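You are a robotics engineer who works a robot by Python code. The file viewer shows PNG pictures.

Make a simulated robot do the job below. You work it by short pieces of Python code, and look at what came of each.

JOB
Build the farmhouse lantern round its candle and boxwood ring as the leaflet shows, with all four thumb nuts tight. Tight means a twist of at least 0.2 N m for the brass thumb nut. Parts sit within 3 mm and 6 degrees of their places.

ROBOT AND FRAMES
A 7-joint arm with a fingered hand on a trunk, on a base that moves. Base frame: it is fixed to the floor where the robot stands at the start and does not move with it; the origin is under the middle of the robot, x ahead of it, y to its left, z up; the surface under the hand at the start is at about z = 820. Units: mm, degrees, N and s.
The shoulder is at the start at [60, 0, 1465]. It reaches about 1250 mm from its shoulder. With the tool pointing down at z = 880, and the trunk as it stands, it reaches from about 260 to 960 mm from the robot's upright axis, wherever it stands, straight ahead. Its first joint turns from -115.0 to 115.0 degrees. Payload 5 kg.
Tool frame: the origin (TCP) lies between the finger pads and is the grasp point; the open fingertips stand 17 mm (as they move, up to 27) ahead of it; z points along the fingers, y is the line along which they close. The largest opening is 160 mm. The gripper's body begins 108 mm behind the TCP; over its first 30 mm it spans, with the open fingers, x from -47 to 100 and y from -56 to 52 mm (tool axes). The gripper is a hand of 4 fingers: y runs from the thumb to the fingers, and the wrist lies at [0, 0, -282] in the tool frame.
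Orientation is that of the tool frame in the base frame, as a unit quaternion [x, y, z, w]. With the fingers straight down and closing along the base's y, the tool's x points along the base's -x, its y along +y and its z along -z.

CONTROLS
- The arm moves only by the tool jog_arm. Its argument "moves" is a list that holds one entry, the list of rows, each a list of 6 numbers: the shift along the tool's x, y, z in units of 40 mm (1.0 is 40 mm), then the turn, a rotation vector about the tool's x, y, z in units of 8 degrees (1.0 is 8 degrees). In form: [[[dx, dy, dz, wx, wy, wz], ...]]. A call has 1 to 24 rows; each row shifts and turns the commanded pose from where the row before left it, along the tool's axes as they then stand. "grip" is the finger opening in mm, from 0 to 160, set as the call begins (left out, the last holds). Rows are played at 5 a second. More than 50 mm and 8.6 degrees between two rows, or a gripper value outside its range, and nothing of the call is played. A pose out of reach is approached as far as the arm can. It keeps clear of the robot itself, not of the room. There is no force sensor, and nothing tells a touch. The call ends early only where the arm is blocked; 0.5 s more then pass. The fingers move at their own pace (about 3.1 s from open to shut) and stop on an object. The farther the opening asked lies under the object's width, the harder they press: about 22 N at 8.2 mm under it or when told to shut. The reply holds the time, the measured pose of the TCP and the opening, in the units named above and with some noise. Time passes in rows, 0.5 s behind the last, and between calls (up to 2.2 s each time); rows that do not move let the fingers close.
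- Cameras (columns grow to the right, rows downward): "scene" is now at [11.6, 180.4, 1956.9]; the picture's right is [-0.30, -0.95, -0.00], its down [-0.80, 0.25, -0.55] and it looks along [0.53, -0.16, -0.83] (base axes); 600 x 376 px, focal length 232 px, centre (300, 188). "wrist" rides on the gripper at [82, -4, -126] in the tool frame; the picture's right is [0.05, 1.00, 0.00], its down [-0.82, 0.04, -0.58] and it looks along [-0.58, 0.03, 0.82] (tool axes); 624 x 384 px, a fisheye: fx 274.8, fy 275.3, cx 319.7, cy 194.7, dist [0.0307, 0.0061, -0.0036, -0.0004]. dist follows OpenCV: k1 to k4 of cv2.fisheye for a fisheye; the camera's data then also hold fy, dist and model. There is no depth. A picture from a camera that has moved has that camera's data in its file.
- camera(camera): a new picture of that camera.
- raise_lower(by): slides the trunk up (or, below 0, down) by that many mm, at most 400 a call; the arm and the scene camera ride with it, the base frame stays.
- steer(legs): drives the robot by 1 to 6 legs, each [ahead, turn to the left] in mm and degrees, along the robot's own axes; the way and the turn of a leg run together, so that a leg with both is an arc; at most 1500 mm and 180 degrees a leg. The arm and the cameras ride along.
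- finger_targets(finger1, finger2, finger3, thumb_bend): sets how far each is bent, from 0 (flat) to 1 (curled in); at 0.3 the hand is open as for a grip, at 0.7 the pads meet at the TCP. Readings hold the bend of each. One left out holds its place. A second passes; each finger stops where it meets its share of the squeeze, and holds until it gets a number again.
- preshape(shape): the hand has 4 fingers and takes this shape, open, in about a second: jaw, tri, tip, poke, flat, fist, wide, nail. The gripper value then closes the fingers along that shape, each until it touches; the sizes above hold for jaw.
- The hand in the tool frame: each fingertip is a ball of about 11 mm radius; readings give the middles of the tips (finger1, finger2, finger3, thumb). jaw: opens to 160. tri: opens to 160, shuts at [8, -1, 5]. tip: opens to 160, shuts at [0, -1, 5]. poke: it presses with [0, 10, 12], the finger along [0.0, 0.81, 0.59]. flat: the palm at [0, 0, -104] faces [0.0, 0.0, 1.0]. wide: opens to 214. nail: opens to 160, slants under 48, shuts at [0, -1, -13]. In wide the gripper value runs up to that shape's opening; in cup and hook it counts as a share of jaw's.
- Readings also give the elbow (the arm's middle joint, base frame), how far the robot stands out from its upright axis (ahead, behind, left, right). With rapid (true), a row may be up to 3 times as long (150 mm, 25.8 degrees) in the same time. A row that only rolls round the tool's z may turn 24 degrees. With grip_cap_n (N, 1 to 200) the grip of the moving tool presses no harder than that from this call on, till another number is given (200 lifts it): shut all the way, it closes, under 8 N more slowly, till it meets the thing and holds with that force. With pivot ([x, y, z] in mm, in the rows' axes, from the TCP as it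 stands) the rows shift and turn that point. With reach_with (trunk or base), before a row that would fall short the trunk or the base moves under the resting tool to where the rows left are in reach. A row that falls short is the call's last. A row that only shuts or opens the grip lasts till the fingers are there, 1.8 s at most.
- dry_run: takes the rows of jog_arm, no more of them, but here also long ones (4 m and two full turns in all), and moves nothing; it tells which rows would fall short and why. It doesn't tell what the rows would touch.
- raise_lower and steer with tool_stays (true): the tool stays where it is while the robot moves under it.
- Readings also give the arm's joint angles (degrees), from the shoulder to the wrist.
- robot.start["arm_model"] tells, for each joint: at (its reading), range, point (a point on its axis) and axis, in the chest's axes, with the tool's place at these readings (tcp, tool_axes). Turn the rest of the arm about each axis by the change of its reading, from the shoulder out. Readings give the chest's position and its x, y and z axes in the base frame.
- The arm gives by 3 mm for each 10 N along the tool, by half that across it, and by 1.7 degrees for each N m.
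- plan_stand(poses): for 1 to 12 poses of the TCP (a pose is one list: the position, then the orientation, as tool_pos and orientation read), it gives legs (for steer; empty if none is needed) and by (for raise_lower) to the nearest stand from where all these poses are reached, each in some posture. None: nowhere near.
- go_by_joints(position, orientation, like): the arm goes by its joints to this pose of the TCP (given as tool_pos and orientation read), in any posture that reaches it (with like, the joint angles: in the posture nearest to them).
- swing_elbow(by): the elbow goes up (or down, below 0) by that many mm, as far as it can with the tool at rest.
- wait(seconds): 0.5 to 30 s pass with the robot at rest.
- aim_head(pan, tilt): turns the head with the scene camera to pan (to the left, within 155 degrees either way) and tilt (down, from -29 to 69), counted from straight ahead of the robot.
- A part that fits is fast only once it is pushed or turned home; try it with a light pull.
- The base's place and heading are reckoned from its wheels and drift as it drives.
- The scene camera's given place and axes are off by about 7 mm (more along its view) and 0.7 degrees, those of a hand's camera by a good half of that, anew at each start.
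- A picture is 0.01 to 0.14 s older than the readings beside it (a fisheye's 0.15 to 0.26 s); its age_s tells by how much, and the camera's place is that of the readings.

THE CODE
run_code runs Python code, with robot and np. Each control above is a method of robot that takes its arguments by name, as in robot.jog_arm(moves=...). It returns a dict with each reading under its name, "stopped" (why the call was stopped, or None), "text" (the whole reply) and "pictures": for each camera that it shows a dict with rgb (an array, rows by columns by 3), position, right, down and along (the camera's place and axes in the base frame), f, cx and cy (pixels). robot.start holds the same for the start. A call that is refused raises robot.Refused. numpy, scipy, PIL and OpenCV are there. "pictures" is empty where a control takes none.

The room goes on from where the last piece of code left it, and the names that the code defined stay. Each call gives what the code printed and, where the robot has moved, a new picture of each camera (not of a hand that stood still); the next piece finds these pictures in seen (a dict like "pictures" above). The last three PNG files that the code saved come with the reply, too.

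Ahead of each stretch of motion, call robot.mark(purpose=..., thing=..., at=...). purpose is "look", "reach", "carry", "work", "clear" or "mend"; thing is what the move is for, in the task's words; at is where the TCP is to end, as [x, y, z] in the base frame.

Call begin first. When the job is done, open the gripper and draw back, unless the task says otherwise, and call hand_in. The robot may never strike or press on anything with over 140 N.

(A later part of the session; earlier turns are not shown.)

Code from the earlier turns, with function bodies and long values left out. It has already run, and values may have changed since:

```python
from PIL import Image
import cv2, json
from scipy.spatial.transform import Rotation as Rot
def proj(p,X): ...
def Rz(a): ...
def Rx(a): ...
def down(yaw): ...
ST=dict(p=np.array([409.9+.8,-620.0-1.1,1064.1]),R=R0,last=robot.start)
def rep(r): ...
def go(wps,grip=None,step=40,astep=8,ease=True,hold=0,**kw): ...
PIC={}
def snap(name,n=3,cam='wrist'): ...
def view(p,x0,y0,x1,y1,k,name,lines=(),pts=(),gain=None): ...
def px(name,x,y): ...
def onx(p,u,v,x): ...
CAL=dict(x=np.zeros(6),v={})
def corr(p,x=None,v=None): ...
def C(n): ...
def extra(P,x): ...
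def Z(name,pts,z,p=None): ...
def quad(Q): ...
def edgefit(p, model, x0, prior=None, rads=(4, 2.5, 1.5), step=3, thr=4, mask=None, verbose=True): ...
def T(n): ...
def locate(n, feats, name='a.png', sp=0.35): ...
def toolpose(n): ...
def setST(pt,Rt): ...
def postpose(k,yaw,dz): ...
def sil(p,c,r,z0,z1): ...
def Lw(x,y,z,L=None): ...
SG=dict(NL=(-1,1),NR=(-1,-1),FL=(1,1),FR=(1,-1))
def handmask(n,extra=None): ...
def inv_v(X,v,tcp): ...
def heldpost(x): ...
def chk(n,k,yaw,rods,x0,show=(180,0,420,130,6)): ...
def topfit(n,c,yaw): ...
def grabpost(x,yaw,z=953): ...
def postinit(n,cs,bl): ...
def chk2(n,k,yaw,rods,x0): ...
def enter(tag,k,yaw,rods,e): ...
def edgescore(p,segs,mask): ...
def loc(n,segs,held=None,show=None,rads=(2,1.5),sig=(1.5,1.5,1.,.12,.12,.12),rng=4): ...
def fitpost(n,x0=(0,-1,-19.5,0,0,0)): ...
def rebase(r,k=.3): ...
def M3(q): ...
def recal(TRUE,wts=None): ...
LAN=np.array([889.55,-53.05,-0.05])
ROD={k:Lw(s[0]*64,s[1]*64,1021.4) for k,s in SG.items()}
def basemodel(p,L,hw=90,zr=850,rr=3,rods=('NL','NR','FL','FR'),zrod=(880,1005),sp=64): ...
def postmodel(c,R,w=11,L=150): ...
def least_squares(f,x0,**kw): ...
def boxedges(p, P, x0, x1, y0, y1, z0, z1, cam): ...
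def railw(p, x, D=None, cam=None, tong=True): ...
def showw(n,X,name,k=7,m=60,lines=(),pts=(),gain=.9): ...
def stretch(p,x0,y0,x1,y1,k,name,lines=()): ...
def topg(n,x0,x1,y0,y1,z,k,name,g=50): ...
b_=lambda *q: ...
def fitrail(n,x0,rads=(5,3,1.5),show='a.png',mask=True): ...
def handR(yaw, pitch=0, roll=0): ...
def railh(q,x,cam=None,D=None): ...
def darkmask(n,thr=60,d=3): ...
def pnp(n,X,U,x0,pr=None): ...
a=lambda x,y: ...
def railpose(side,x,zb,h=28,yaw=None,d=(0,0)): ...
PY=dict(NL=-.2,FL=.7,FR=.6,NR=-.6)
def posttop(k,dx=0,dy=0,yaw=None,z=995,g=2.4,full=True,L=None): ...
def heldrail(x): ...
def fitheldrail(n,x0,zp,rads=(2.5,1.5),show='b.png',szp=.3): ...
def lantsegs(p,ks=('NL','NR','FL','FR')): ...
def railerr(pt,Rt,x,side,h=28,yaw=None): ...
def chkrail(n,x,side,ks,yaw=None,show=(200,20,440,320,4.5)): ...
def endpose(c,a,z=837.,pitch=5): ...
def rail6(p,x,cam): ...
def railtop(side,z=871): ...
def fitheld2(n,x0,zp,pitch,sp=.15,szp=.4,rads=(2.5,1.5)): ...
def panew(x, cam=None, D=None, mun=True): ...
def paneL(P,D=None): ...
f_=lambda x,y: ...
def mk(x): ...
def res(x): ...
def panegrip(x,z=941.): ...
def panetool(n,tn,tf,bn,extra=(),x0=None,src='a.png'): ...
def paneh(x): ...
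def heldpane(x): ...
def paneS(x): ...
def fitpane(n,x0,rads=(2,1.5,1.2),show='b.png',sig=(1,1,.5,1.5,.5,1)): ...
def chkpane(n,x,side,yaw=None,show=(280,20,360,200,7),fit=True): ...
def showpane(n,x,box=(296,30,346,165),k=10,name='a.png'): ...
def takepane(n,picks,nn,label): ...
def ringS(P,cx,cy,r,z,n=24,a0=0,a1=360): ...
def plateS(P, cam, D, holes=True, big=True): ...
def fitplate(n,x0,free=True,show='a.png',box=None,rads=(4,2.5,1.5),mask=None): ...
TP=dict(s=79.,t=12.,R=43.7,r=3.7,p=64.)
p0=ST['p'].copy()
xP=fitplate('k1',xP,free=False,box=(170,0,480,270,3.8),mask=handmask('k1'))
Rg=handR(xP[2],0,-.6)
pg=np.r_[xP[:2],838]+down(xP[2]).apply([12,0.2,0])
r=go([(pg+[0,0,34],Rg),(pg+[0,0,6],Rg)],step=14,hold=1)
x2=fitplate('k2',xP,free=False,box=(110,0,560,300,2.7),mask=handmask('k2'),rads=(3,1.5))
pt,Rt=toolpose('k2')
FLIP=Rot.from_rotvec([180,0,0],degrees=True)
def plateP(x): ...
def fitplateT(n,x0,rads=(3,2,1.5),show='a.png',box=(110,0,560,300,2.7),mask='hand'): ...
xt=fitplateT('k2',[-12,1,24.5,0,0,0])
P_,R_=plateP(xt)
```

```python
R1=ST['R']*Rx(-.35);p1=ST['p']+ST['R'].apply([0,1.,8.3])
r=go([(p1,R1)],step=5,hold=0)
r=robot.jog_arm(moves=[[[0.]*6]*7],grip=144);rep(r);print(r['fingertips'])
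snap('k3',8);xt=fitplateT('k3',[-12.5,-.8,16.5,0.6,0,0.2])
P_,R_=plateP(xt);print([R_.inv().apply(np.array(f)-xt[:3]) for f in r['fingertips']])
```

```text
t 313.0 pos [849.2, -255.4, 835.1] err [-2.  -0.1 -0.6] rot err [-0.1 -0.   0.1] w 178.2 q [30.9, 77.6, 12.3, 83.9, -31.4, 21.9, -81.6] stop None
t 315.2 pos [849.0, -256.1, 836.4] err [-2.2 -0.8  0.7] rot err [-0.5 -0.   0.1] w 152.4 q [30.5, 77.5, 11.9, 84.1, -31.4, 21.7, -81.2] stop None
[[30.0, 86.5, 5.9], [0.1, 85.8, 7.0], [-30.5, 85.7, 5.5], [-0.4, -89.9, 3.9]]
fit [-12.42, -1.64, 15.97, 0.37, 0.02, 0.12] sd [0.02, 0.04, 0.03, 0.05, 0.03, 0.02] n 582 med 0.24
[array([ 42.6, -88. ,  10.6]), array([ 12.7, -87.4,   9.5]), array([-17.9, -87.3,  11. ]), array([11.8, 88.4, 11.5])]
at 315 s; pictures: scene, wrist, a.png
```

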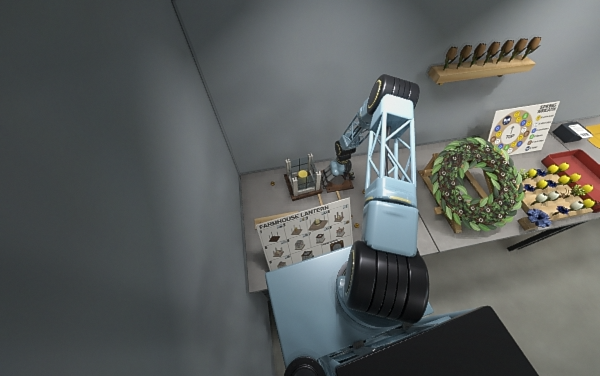

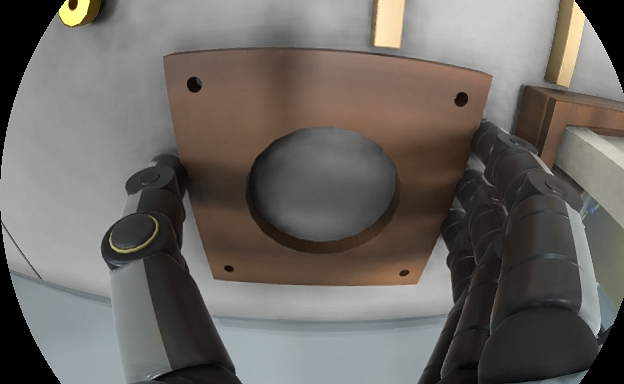

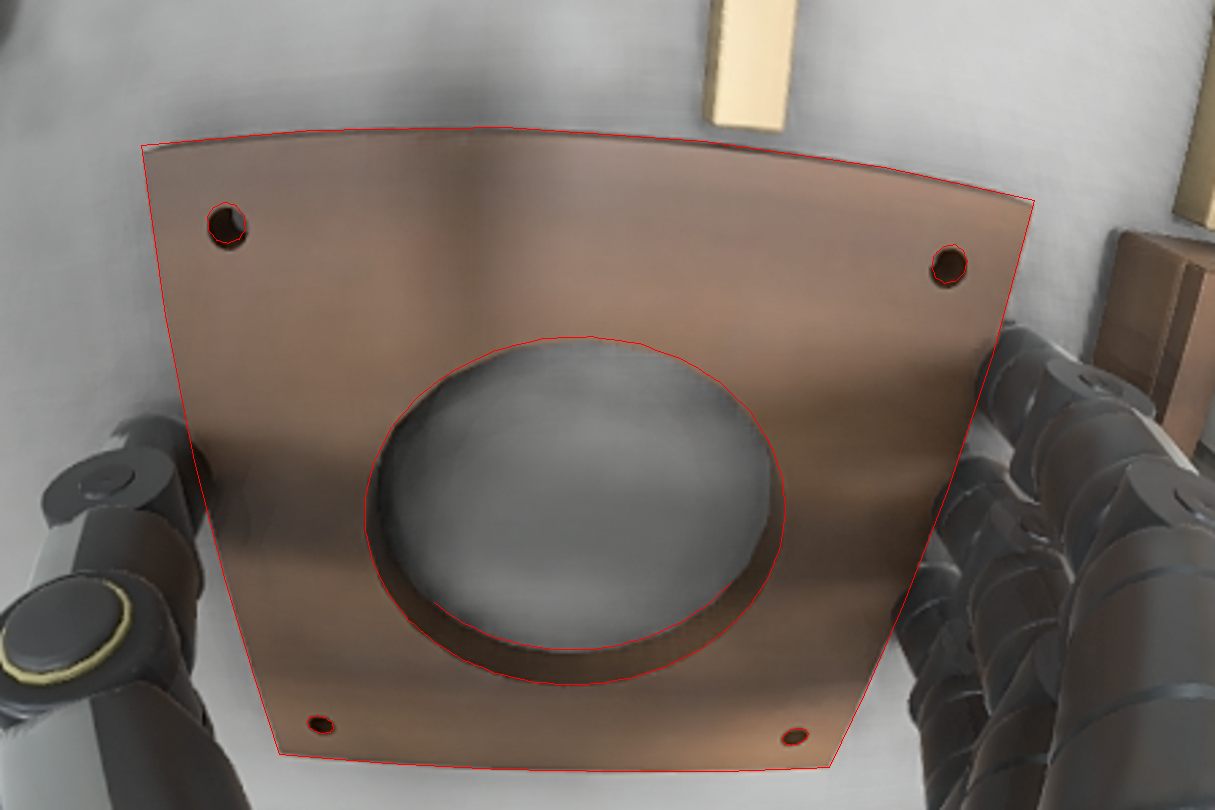

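```python
def plateS2(P,D,near=True):
    s,t=D['s'],D['t']
    S=[(P(s,-s,t),P(-s,-s,t)),(P(-s,-s,t),P(-s,s,t)),(P(-s,s,t),P(s,s,t))]
    if near:S+=[(P(s,-s,0),P(s,s,0))]
    S+=ringS(P,0,0,D['R'],t,18,-100,100)+ringS(P,0,0,D['R'],0,10,180-55,180+55)
    for sx in(-1,1):
        for sy in(-1,1):S+=ringS(P,sx*D['p'],sy*D['p'],D['r'],t,10)
    return S
def fitplateT(n,x0,rads=(3,2,1.5),show='a.png',box=(110,0,560,300,2.7),mask='hand',near=True):
    q=T(n);x0=np.array(x0,float);m=handmask(n) if isinstance(mask,str) else mask
    x,L=edgefit(q,lambda x:plateS2(plateP(x)[0],TP,near),x0,rads=rads,step=2,thr=5,mask=m)
    if show:view(q,*box,show,lines=L,gain=.8)
    return x
TP['r']=3.9
xt=fitplateT('k3',xt,show=None)
p0=ST['p'].copy()
robot.mark(purpose='carry',thing='top plate onto the rods',at=[877.,-53.,1011.])
r=go([(p0+[0,0,24],None)],step=8,hold=1);print(r['fingertips'])
snap('k4',6);xt2=fitplateT('k4',xt)
```

```text
fit [-13.32, -1.63, 16.36, 0.45, 0.23, 0.12] sd [0.02, 0.03, 0.03, 0.04, 0.03, 0.02] n 516 med 0.09
t 316.6 pos [848.5, -255.3, 860.4] err [-2.7 -0.   0.7] rot err [-0.1 -0.   0.1] w 152.5 q [31.3, 74.9, 12.7, 86.2, -31.2, 22.4, -81.6] stop None
[[30.0, 86.5, 5.9], [0.1, 85.8, 7.0], [-30.5, 85.7, 5.5], [-0.4, -89.9, 3.9]]
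fit [-13.33, -1.33, 16.71, 0.24, 0.37, 0.11] sd [0.02, 0.04, 0.03, 0.05, 0.03, 0.02] n 466 med 0.09
at 317 s; pictures: scene, wrist, a.png
```

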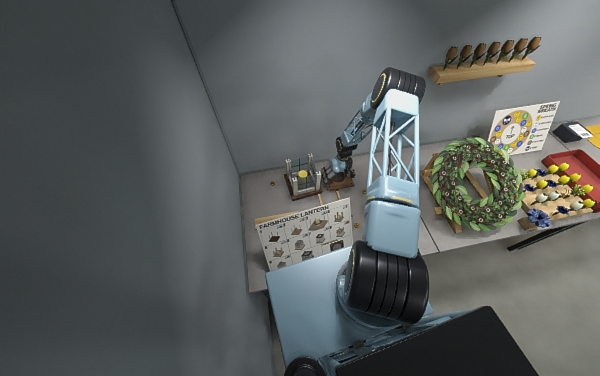

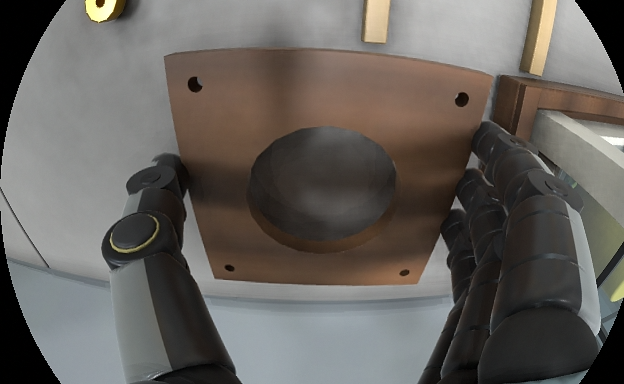

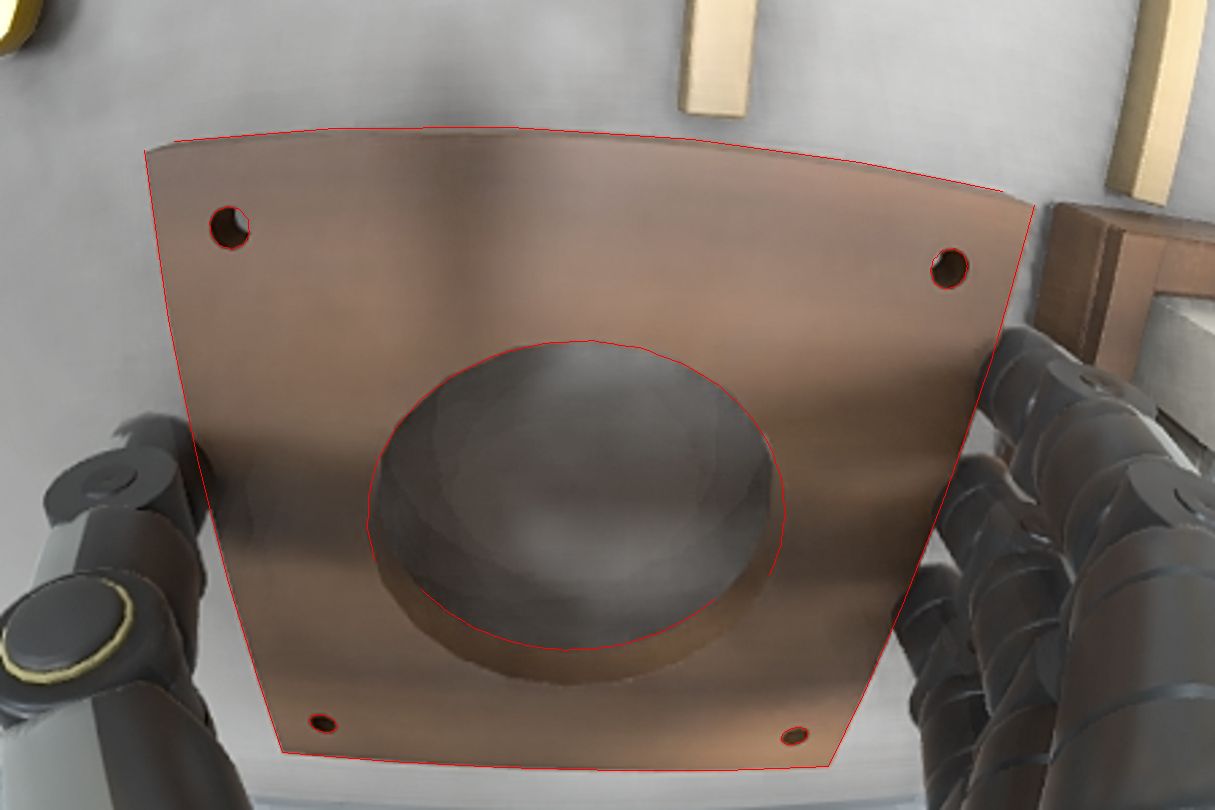

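```python
xt=xt2
def platepose(x,zb,d=(0,0),dyaw=0):
    Rr=down(LAN[2]+dyaw);R=Rr*Rot.from_rotvec(x[3:],degrees=True).inv();return Lw(d[0],d[1],zb)-R.apply(x[:3]),R
ph,Rh=platepose(xt,1031);print(ph);p0=ST['p'].copy()
w=[(p0+[0,-4,60],None),(np.array([853,-260,1020]),down(-5)),(np.array([858,-235,1062]),down(-3)),(ph+[-3,-50,18],Rh),(ph+[0,-6,10],Rh),(ph,Rh)]
r=go(w,step=30,hold=2);print(r['fingertips'])
snap('k5',10)
view(C('k5'),130,0,520,300,3.2,'b.png',gain=.8)
```

```text
[ 876.1  -51.8 1047.6]
t 320.4 pos [875.1, -51.7, 1047.1] err [-1.   0.1 -0.5] rot err [ 0.2  0.3 -0.3] w 153.0 q [17.2, 55.3, 16.8, 100.6, -29.1, 28.4, -71.1] stop None
[[30.0, 86.5, 5.9], [0.1, 85.8, 7.0], [-30.5, 85.7, 5.5], [-0.4, -89.9, 3.9]]
at 320 s; pictures: scene, wrist, b.png
```

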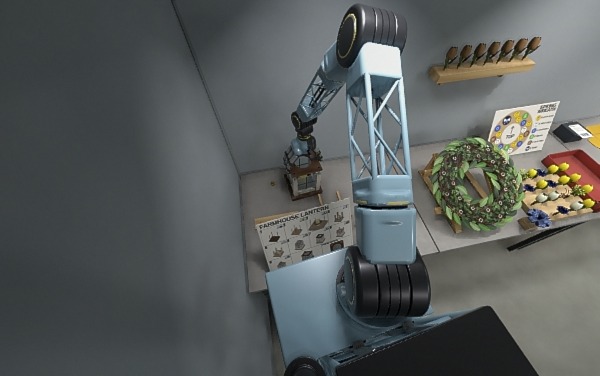

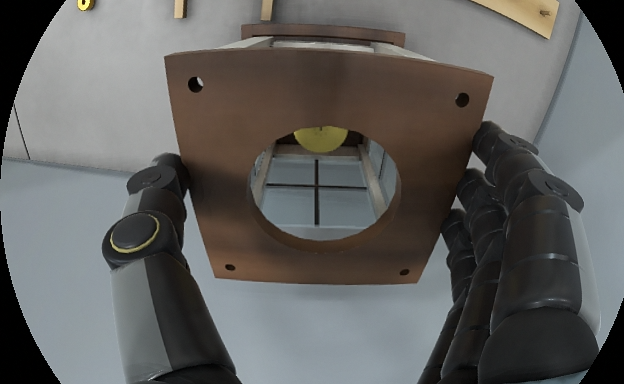

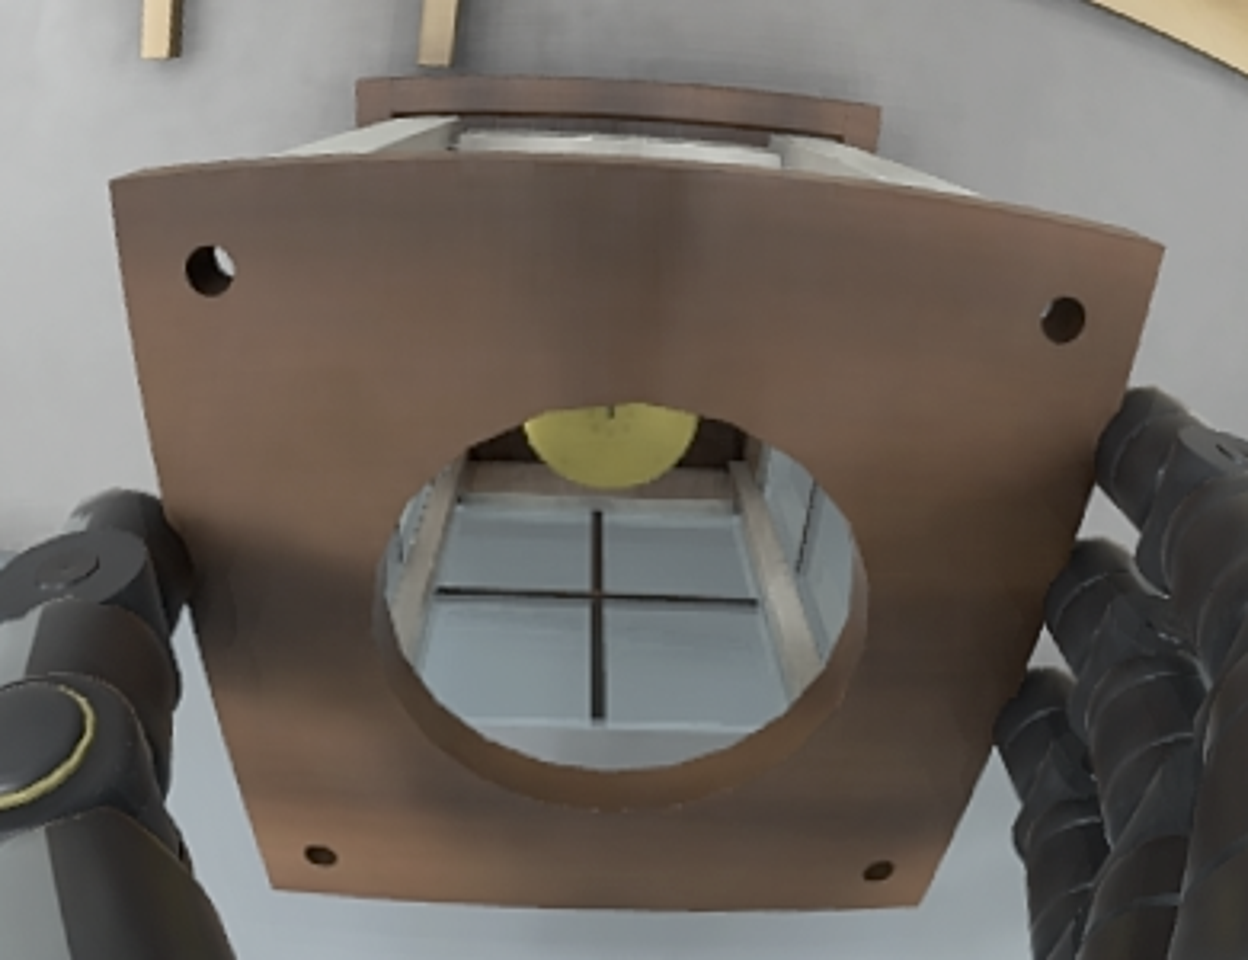

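```python
def platemask(n,x):
    q=T(n);P,R=plateP(x);s,t=79,12;m=np.zeros((384,624),np.uint8)
    for z in(0,t):
        o=np.vstack([np.linspace(P(*a,z),P(*b_,z),20) for a,b_ in[((s,s),(s,-s)),((s,-s),(-s,-s)),((-s,-s),(-s,s)),((-s,s),(s,s))]])
        cv2.fillPoly(m,[np.round(proj(q,o)).astype(np.int32)],1)
    h=[]
    for z in(0,t):
        mm=np.zeros_like(m);cv2.fillPoly(mm,[np.round(proj(q,[P(43.7*np.cos(a),43.7*np.sin(a),z) for a in np.linspace(0,6.283,40)])).astype(np.int32)],1);h.append(mm)
    m[(h[0]&h[1])>0]=0
    return cv2.dilate(m,np.ones((5,5),np.uint8))>0
def lantS2():
    b=90.4;S=[(Lw(-b,-b,850),Lw(-b,b,850))]+[(Lw(-b,s*b,850),Lw(-60,s*b,850)) for s in(-1,1)]
    for s in(-1,1):
        S+=[(Lw(-75,s*75,850),Lw(-75,s*75,995)),(Lw(-75,s*53,875),Lw(-75,s*53,995)),(Lw(53,s*53,875),Lw(53,s*53,995)),(Lw(53,s*61.6,875),Lw(53,s*61.6,995)),(Lw(61.6,s*53,875),Lw(61.6,s*53,995))]
        S+=[(Lw(-75,s*75,845),Lw(-75,s*53,845))]
    S+=[(Lw(58,-50,845),Lw(58,-22,845)),(Lw(58,22,845),Lw(58,50,845)),(Lw(58,-50,871),Lw(58,50,871))]
    return S
def loc2(n,S,mask,rads=(2,1.5),sig=(1.5,1.5,1.,.15,.15,.15),v0=None):
    p=corr(PIC[n]);tcp=PIC[n]['cp']
    A_=np.array([s[0] for s in S]);B_=np.array([s[1] for s in S])
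    v,L=edgefit(p,lambda v:list(zip(inv_v(A_,v,tcp),inv_v(B_,v,tcp))),np.zeros(6) if v0 is None else v0,prior=lambda v:v/np.array(sig)*1.5,mask=mask,rads=rads,step=1.5,thr=5)
    CAL['v'][n]=v;return toolpose(n)
def plateerr(pt,Rt,x):
    P,R=plateP(x);out={}
    for a,b_ in[(64,64),(64,-64),(-64,64),(-64,-64)]:
        w=pt+Rt.apply(P(a,b_,0));k=min(ROD,key=lambda k:np.linalg.norm(ROD[k][:2]-w[:2]));out[k]=np.round(w-ROD[k],2)
    print(out);return out
xt=fitplateT('k5',xt,show=None,near=False)
pt,Rt=loc2('k5',lantS2(),platemask('k5',xt),rads=(3,2,1.5),v0=np.array([1.5,.5,0,-.15,.2,0]));plateerr(pt,Rt,xt)
view(C('k5'),200,10,450,250,5,'a.png',lines=lantS2(),gain=.8)
```

```text
fit [-13.22, -1.1, 16.84, 0.19, 0.7, 0.16] sd [0.04, 0.03, 0.04, 0.04, 0.03, 0.03] n 392 med 0.12
fit [-0.92, 2.29, -0.54, -0.63, 0.08, 0.02] sd [0.13, 0.22, 0.18, 0.08, 0.04, 0.04] n 422 med 0.23
{'NR': array([-0.3,  2.8,  9.1]), 'NL': array([0.2, 2.8, 8.1]), 'FR': array([-0.3,  2.3,  7.8]), 'FL': array([0.2, 2.3, 6.8])}
at 320 s; pictures: a.png
```

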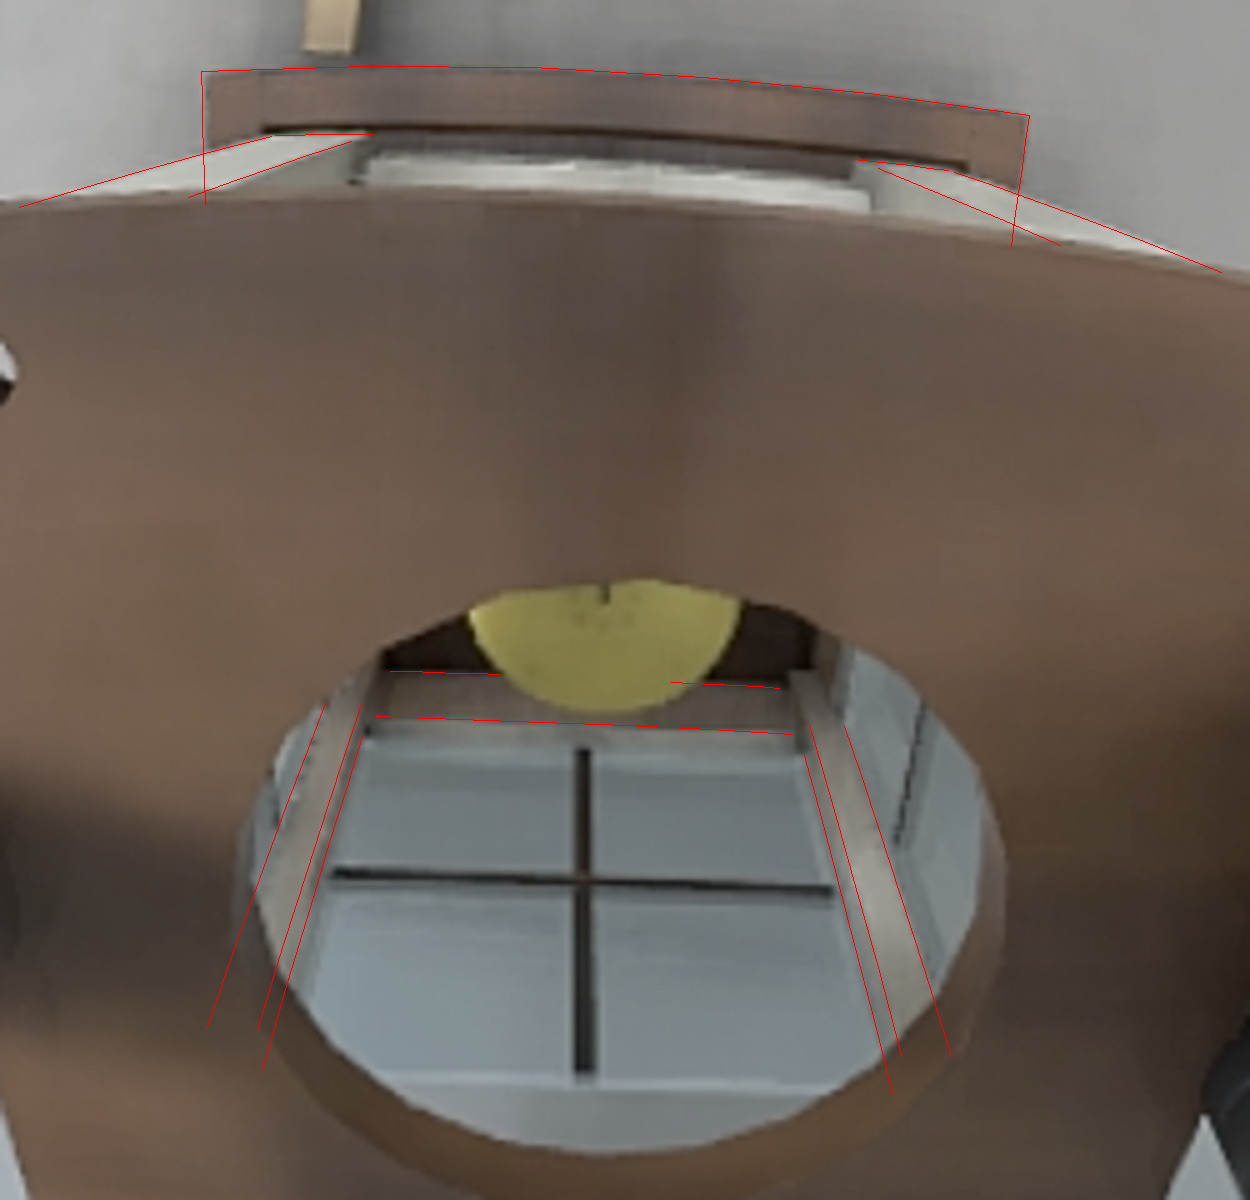

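```python
c0=np.array(Lw(0,0,0));p=C('k5')
for uv in[(585,1075),(583,880),(583,750)]:print('k5',onx(p,*px('a.png',*uv),c0[0]+64)-c0)
for n in['h8','i7','j7','j8','j6']:
    print(n,CAL['v'].get(n))
pt8,Rt8=loc('h8',lambda p:lantsegs(p),None,show=None)
view(C('h8'),310,180,350,215,20,'b.png',gain=.9,pts=[Lw(64,0,992),Lw(64,2,992),Lw(64,-2,992)])
view(C('j7'),300,150,420,290,8,'c.png',gain=.7,lines=[(Lw(64,0,871),Lw(64,0,992))])
```

```text
k5 [ 64.    1.  989.8]
k5 [ 64.    0.2 929.7]
k5 [ 64.   -0.3 873. ]
h8 None
i7 [ 0.3  0.7 -0.6 -0.  -0.3  0.2]
j7 [ 1.7  0.5  0.1 -0.2  0.3  0.2]
j8 None
j6 [ 2.6 -0.1 -0.9 -0.1  0.2  0.1]
fit [-0.06, 2.19, -0.43, -0.18, 0.03, 0.08] sd [0.05, 0.05, 0.07, 0.03, 0.03, 0.03] n 243 med 0.3
at 320 s; pictures: b.png, c.png
```

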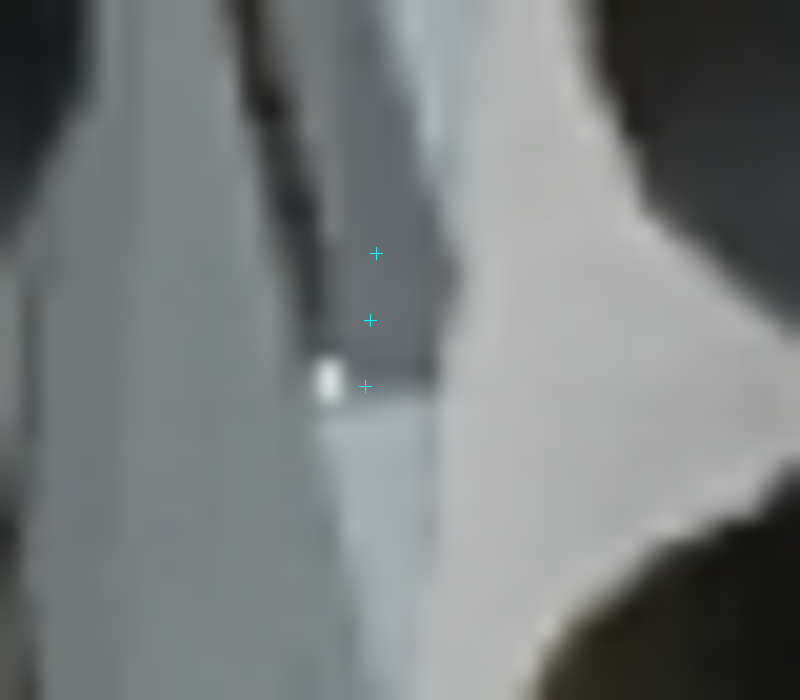

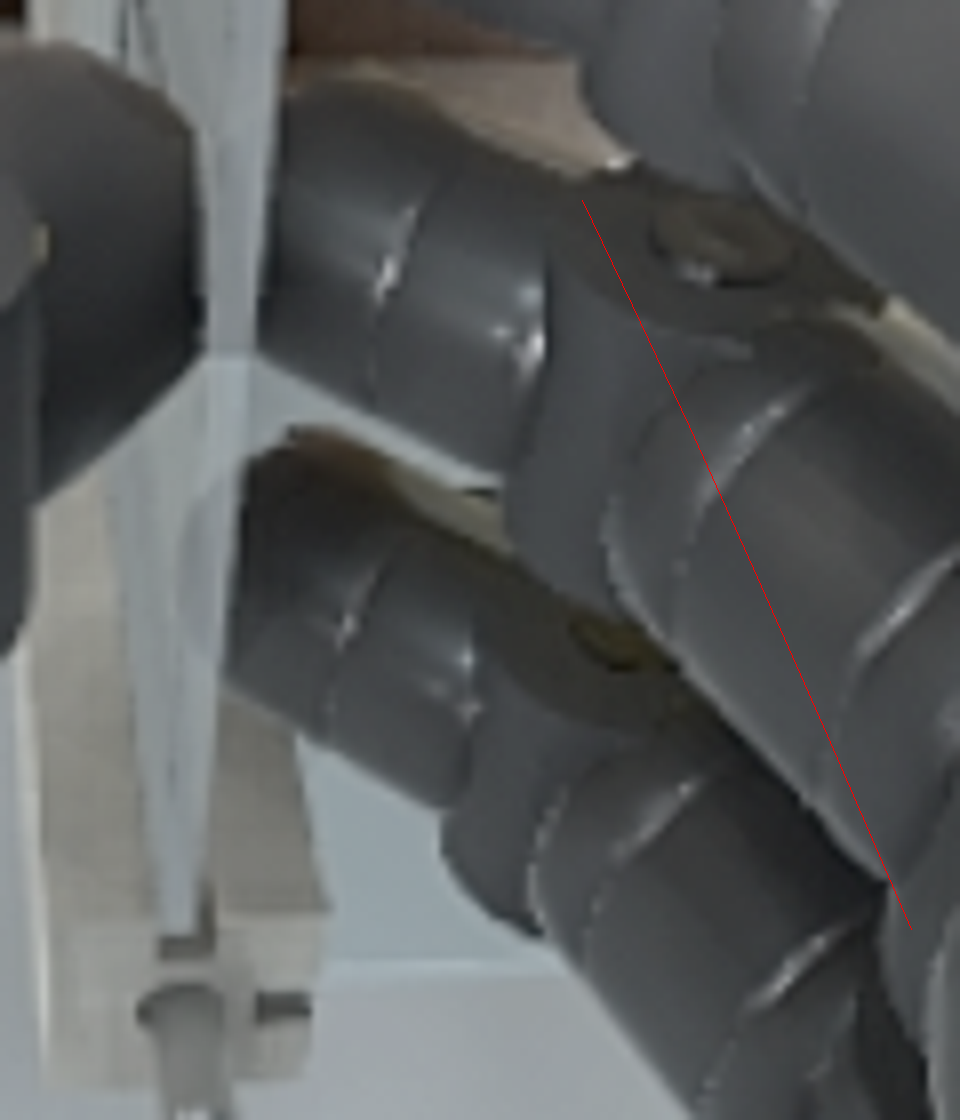

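```python
def lantS3(y0=-.3):
    b=90.4;S=[(Lw(-b,-b,850),Lw(-b,b,850))]+[(Lw(-b,s*b,850),Lw(-60,s*b,850)) for s in(-1,1)]
    for s in(-1,1):
        S+=[(Lw(62.5,y0+s*2,876),Lw(62.5,y0+s*2,926)),(Lw(62.5,y0+s*2,938),Lw(62.5,y0+s*2,988))]
        S+=[(Lw(53,s*53,875),Lw(53,s*53,995)),(Lw(53,s*61.6,875),Lw(53,s*61.6,995))]
        S+=[(Lw(-75,s*75,845),Lw(-75,s*53,845))]
    S+=[(Lw(58,-50,845),Lw(58,-22,845)),(Lw(58,22,845),Lw(58,50,845)),(Lw(58,-50,871),Lw(58,50,871))]
    return S
pt,Rt=loc2('k5',lantS3(),platemask('k5',xt),rads=(2,1.5,1.2),v0=np.array([0,.5,0,-.15,.1,0]));plateerr(pt,Rt,xt)
view(C('k5'),200,10,450,250,5,'a.png',lines=lantS3()+lantS2()[3:]+[(Lw(62.5,-50,991.5),Lw(62.5,50,991.5)),(Lw(65.5,-50,991.5),Lw(65.5,50,991.5))],gain=.8)
```

```text
fit [-3.57, 0.45, -1.03, -0.02, -0.68, 0.07] sd [0.33, 0.14, 0.2, 0.05, 0.1, 0.04] n 381 med 0.14
{'NR': array([-2.6,  1.1,  7.3]), 'NL': array([-2.3,  1.1,  7.6]), 'FR': array([-2.6,  0.7,  7.7]), 'FL': array([-2.3,  0.7,  8. ])}
at 320 s; pictures: a.png
```

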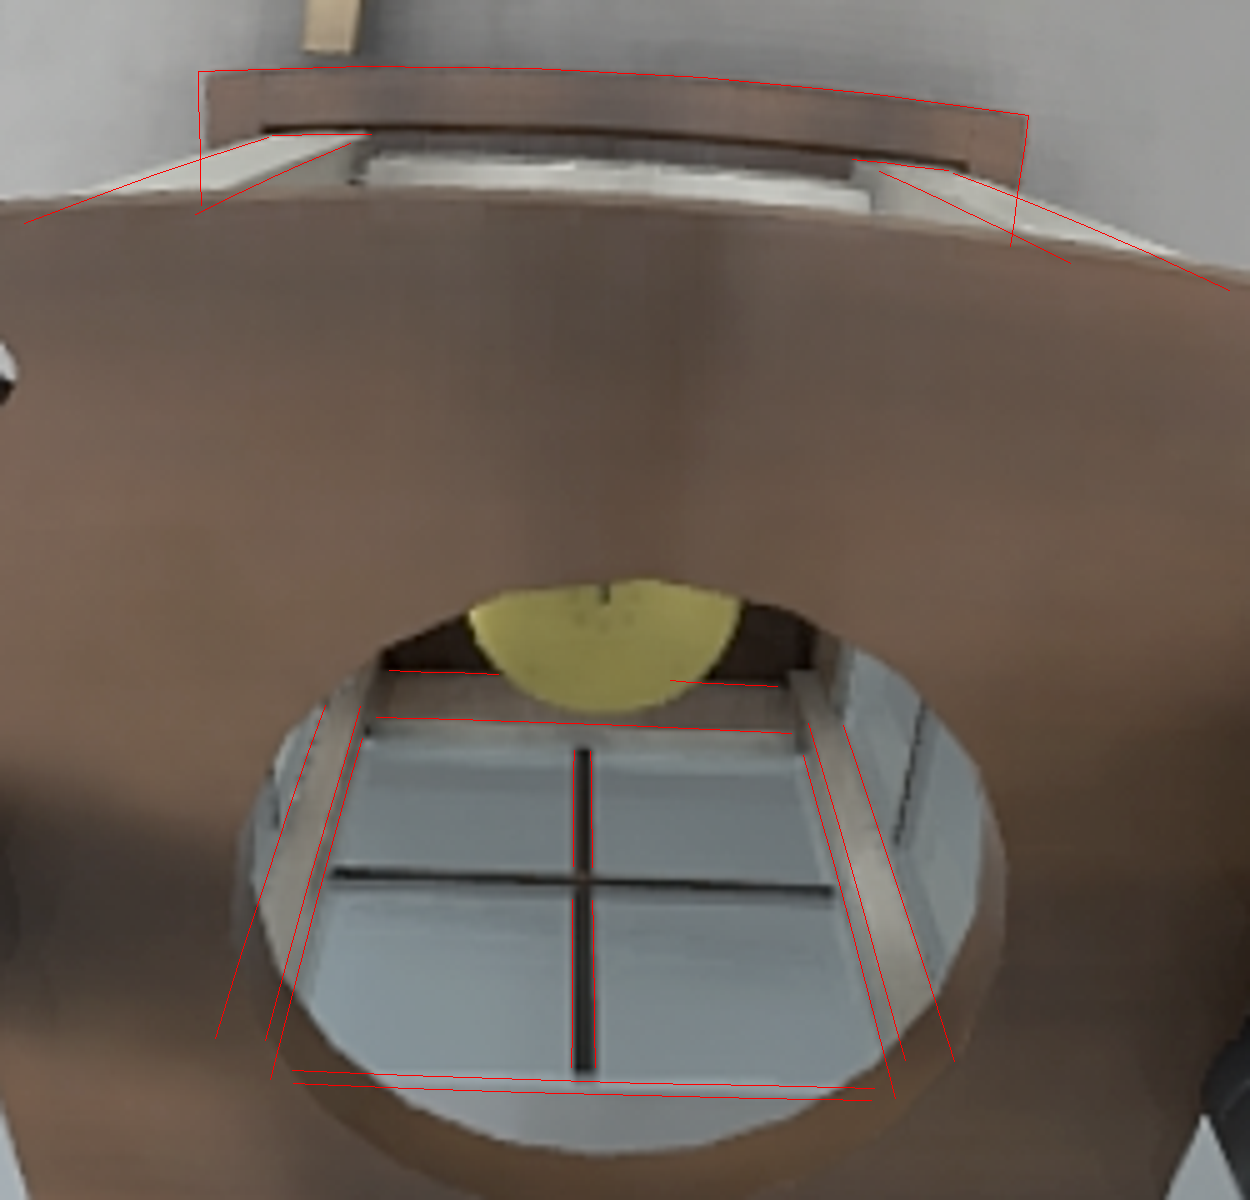

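```python
def lantS4(u):
    S=lantS3(-.3+u[0])
    for s,dx in((-1,u[1]),(1,u[2])):S+=[(Lw(-75+dx,s*75,850),Lw(-75+dx,s*75,995))]
    return S
def loc4(n,x,rads=(2.5,1.5,1.2),v0=(0,.5,0,-.1,.1,0),show=True):
    p=corr(PIC[n]);tcp=PIC[n]['cp'];sig=np.array([1.5,1.5,1.,.15,.15,.15,.15,.08,.08])
    def md(v):
        S=lantS4(v[6:]);A_=np.array([s[0] for s in S]);B_=np.array([s[1] for s in S]);return list(zip(inv_v(A_,v[:6],tcp),inv_v(B_,v[:6],tcp)))
    v,L=edgefit(p,md,np.r_[v0,0,0,0],prior=lambda v:v/sig*1.5,mask=platemask(n,x),rads=rads,step=1.5,thr=5)
    CAL['v'][n]=v[:6]
    if show:view(C(n),200,10,450,250,5,'a.png',lines=lantS4(v[6:]),gain=.8)
    return toolpose(n)
pt,Rt=loc4('k5',xt);plateerr(pt,Rt,xt)
# the near posts' outer faces, as seen in the last close pictures
for n,k in(('j7','NR'),('g9','NL'),('i7','NL')):
    p=C(n);sx,sy=SG[k];x,L=edgefit(p,lambda x:posttop(k,x[0],x[1],x[2]),[0,0,PY[k]],rads=(2,1.5),step=1.5,mask=handmask(n))
```

```text
fit [-1.63, 0.72, -0.65, -0.14, -0.12, 0.12, 0.07, -0.22, -0.44] sd [0.26, 0.18, 0.18, 0.06, 0.07, 0.04, 0.08, 0.12, 0.12] n 432 med 0.19
{'NR': array([-0.8,  1.3,  8.3]), 'NL': array([-0.6,  1.3,  8.4]), 'FR': array([-0.8,  1. ,  7.5]), 'FL': array([-0.6,  1. ,  7.5])}
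fit [0.01, 0.04, -0.36] sd [0.03, 0.02, 0.16] n 176 med 0.31
fit [-0.22, 0.03, 0.16] sd [0.04, 0.03, 0.19] n 114 med 0.24
fit [0.33, -0.06, 1.22] sd [0.03, 0.04, 0.23] n 95 med 0.38
at 320 s; pictures: a.png
```

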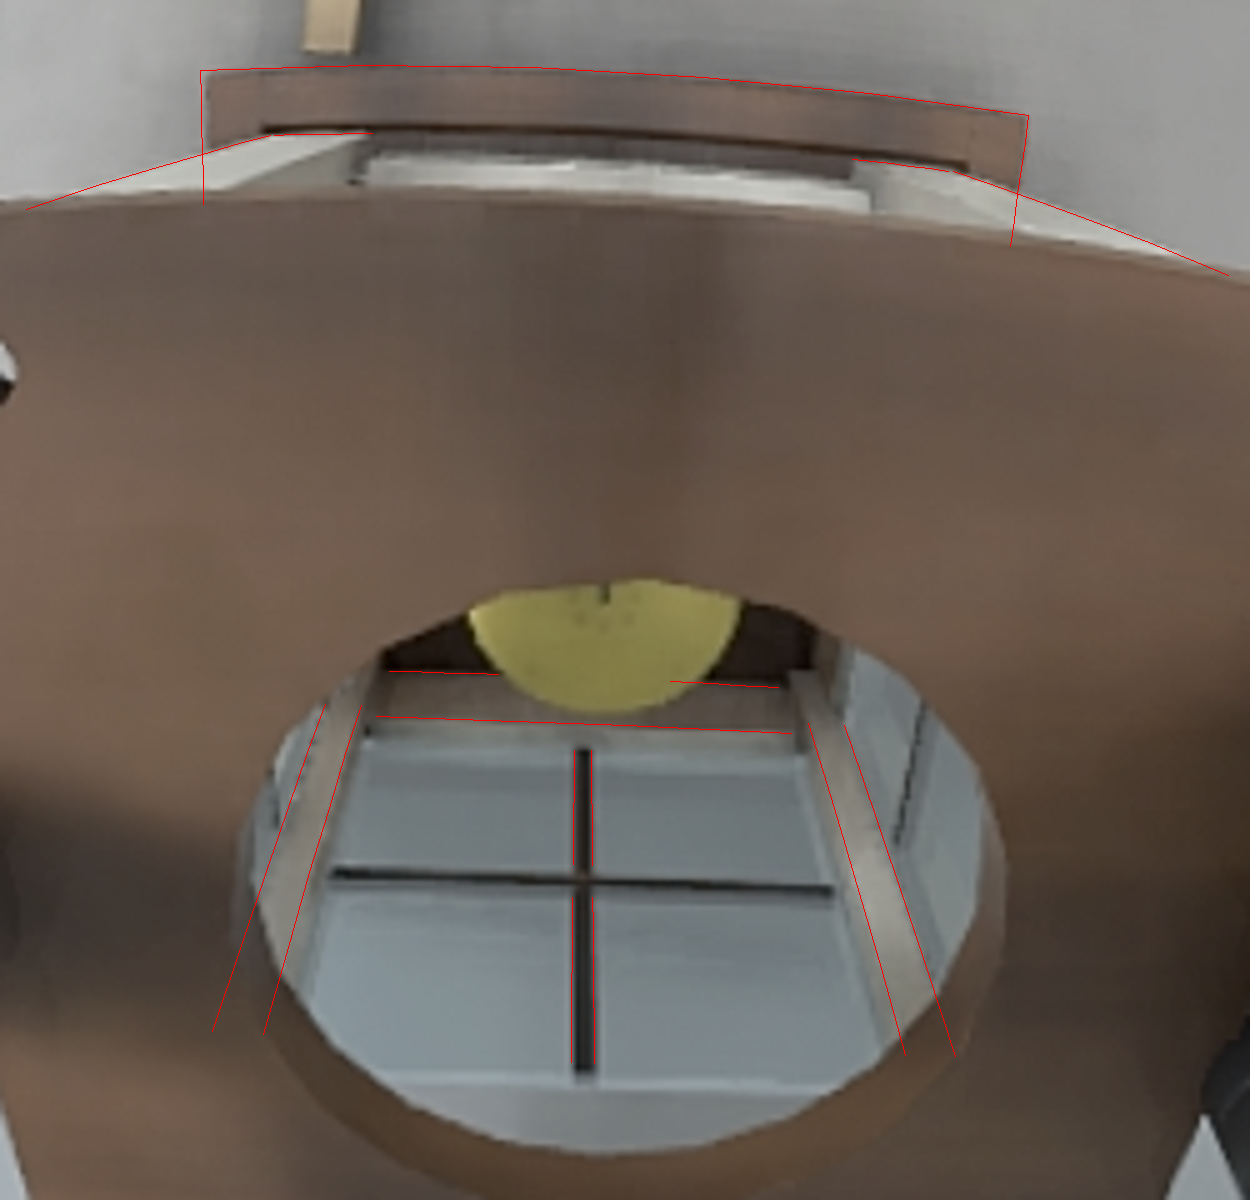

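```python
setST(pt+[.3,0,0],Rt)
r=go([platepose(xt,1023.5)],step=4,astep=1,hold=2)
snap('k6',10);xt=fitplateT('k6',xt,show=None,near=False,rads=(2,1.5));pt,Rt=loc4('k6',xt);plateerr(pt,Rt,xt)
```

```text
t 321.3 pos [875.6, -53.2, 1041.0] err [-0.5 -1.2  0.8] rot err [ 0.   0.2 -0.3] w 152.9 q [16.9, 55.7, 16.3, 100.7, -29.5, 27.3, -70.8] stop None
fit [-13.22, -1.16, 16.83, 0.23, 0.72, 0.17] sd [0.04, 0.03, 0.04, 0.04, 0.03, 0.03] n 393 med 0.12
fit [-0.02, 0.8, -1.12, -0.05, 0.04, 0.16, 0.01, -0.11, -0.36] sd [0.19, 0.15, 0.17, 0.05, 0.06, 0.04, 0.07, 0.1, 0.11] n 438 med 0.15
{'NR': array([-0.1, -0.1,  1.5]), 'NL': array([ 0.1, -0.1,  1.4]), 'FR': array([-0.1, -0.4,  1.4]), 'FL': array([ 0.1, -0.4,  1.3])}
at 321 s; pictures: scene, wrist, a.png
```

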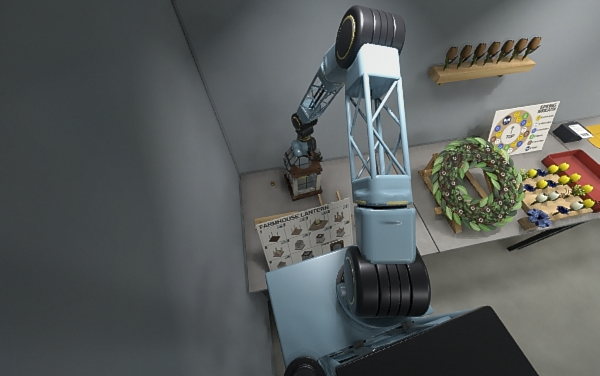

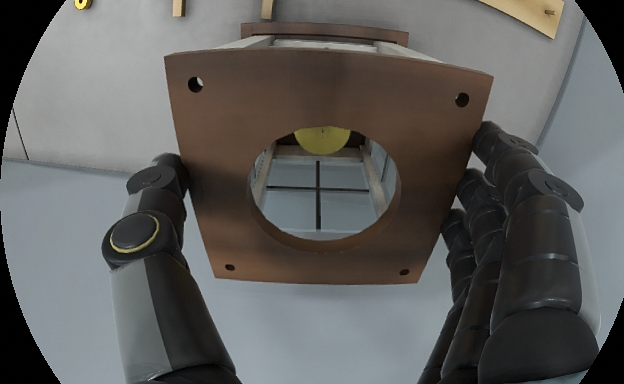

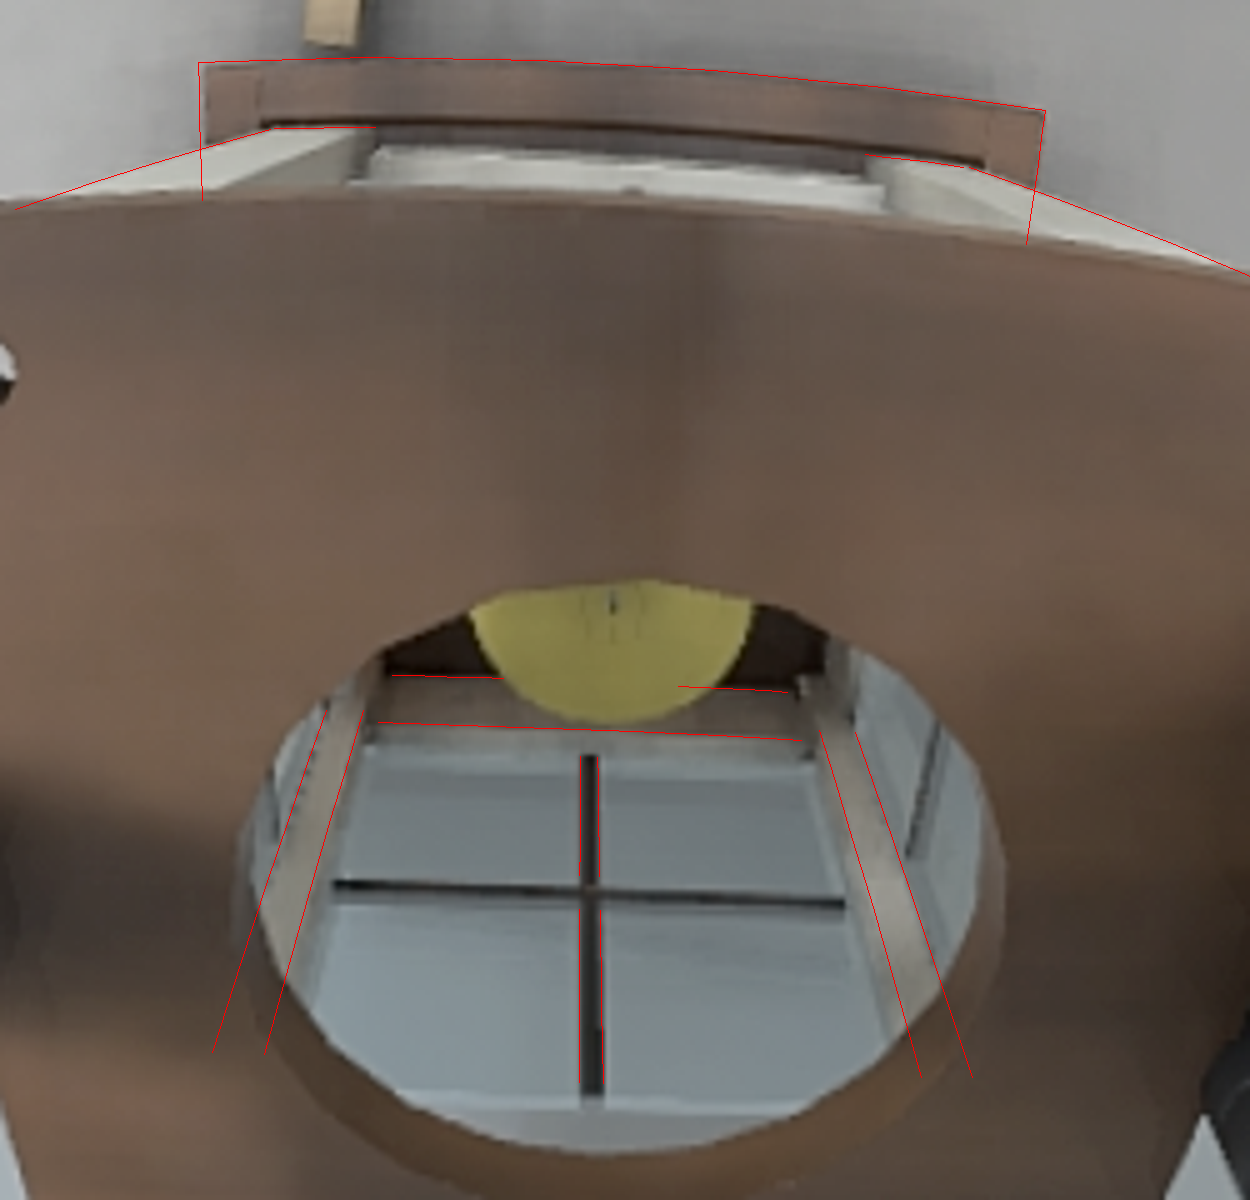

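```python
setST(pt,Rt)
r=go([platepose(xt,1017)],step=3,astep=1,hold=1)
snap('k7',8);xt2=fitplateT('k7',xt,show=None,near=False,rads=(2,1.5));pt,Rt=loc4('k7',xt2,show=False);plateerr(pt,Rt,xt2)
def holes(n,x,name='a.png',k=14,m=16):
    q=T(n);P,R=plateP(x);ims=[]
    for a,b_ in[(64,64),(64,-64),(-64,64),(-64,-64)]:
        u,v=np.round(proj(q,P(a,b_,12))[0]).astype(int);a_=q['rgb'][v-m:v+m,u-m:u+m];a_=(255*(a_/255.)**.7).astype(np.uint8)
        ims.append(np.array(Image.fromarray(a_).resize((2*m*k,2*m*k),Image.BICUBIC)))
    Image.fromarray(np.vstack([np.hstack(ims[:2]),np.hstack(ims[2:])])).save(name)
holes('k7',xt2)
```

```text
t 322.0 pos [875.7, -50.9, 1035.8] err [-0.4  1.1  2.1] rot err [0.1 0.3 0.1] w 152.9 q [16.8, 56.2, 16.2, 100.4, -29.8, 27.2, -71.0] stop None
fit [-13.22, -1.15, 16.83, 0.24, 0.72, 0.17] sd [0.04, 0.03, 0.04, 0.04, 0.03, 0.03] n 392 med 0.12
fit [-0.56, 0.24, -0.21, -0.09, -0.09, -0.02, 0.12, -0.09, -0.45] sd [0.19, 0.17, 0.16, 0.06, 0.06, 0.04, 0.09, 0.09, 0.11] n 442 med 0.15
{'NR': array([ 0.9,  0.2, -1.7]), 'NL': array([ 0.2,  0.2, -1.9]), 'FR': array([ 0.9,  0.9, -1.8]), 'FL': array([ 0.2,  0.9, -2. ])}
at 322 s; pictures: scene, wrist, a.png
```

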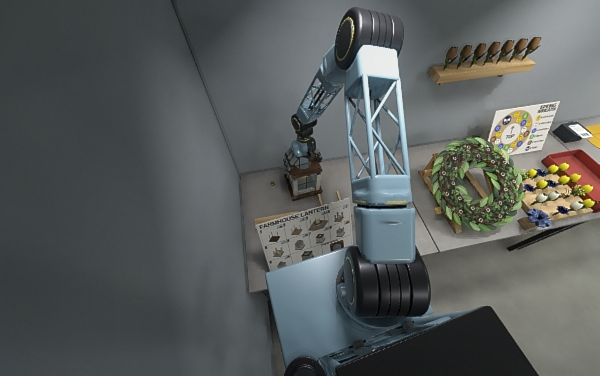

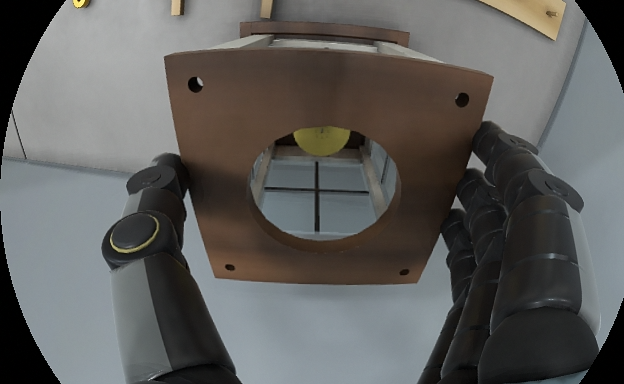

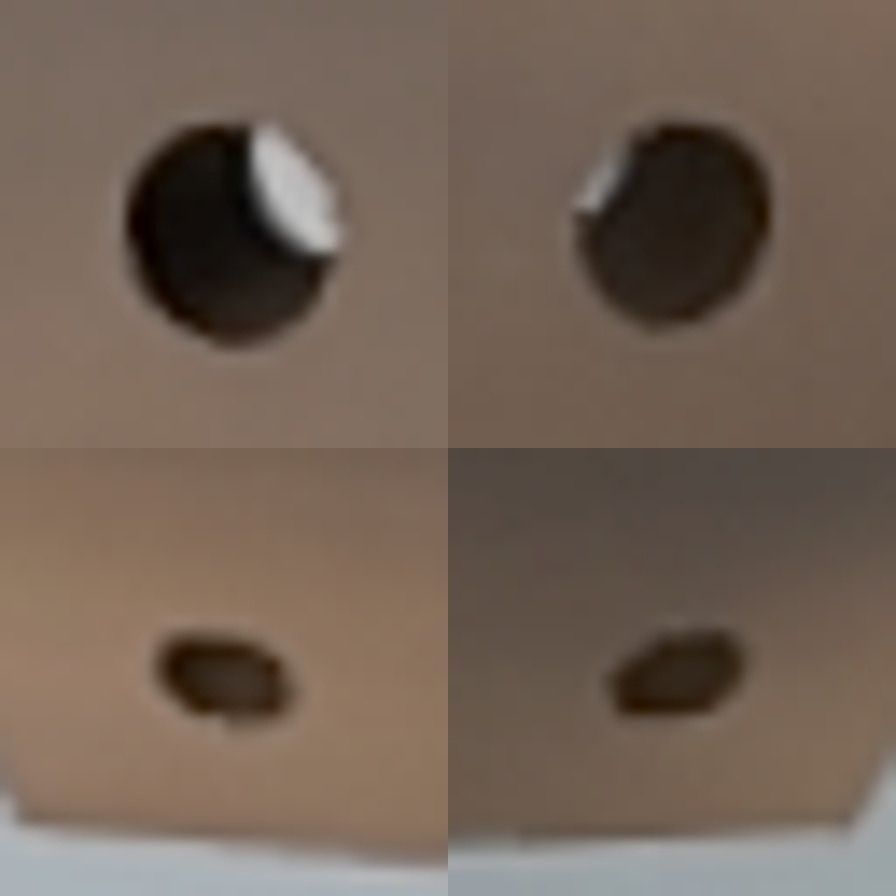

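```python
setST(pt,Rt)
r=go([platepose(xt,1010)],step=3,astep=1,hold=1)
snap('k8',8);xt2=fitplateT('k8',xt,show=None,near=False,rads=(2,1.5));pt,Rt=loc4('k8',xt2,show=False);plateerr(pt,Rt,xt2)
holes('k8',xt2)
```

```text
t 323.4 pos [873.7, -54.0, 1025.6] err [-2.4 -2.  -1.1] rot err [-0.1 -0.1 -0.2] w 152.9 q [16.2, 56.8, 15.3, 100.7, -30.2, 25.5, -70.2] stop None
fit [-13.34, -1.01, 16.75, 0.19, 0.45, 0.1] sd [0.04, 0.03, 0.03, 0.04, 0.03, 0.02] n 415 med 0.12
fit [0.02, 0.17, -1.19, -0.02, 0.13, 0.14, -0.26, -0.04, -0.16] sd [0.19, 0.14, 0.16, 0.05, 0.06, 0.04, 0.09, 0.06, 0.1] n 447 med 0.15
{'NR': array([ -0.3,  -0.4, -13.3]), 'NL': array([ -0.3,  -0.4, -13.5]), 'FR': array([ -0.3,  -0.3, -11.9]), 'FL': array([ -0.3,  -0.3, -12.1])}
at 323 s; pictures: scene, wrist, a.png
```

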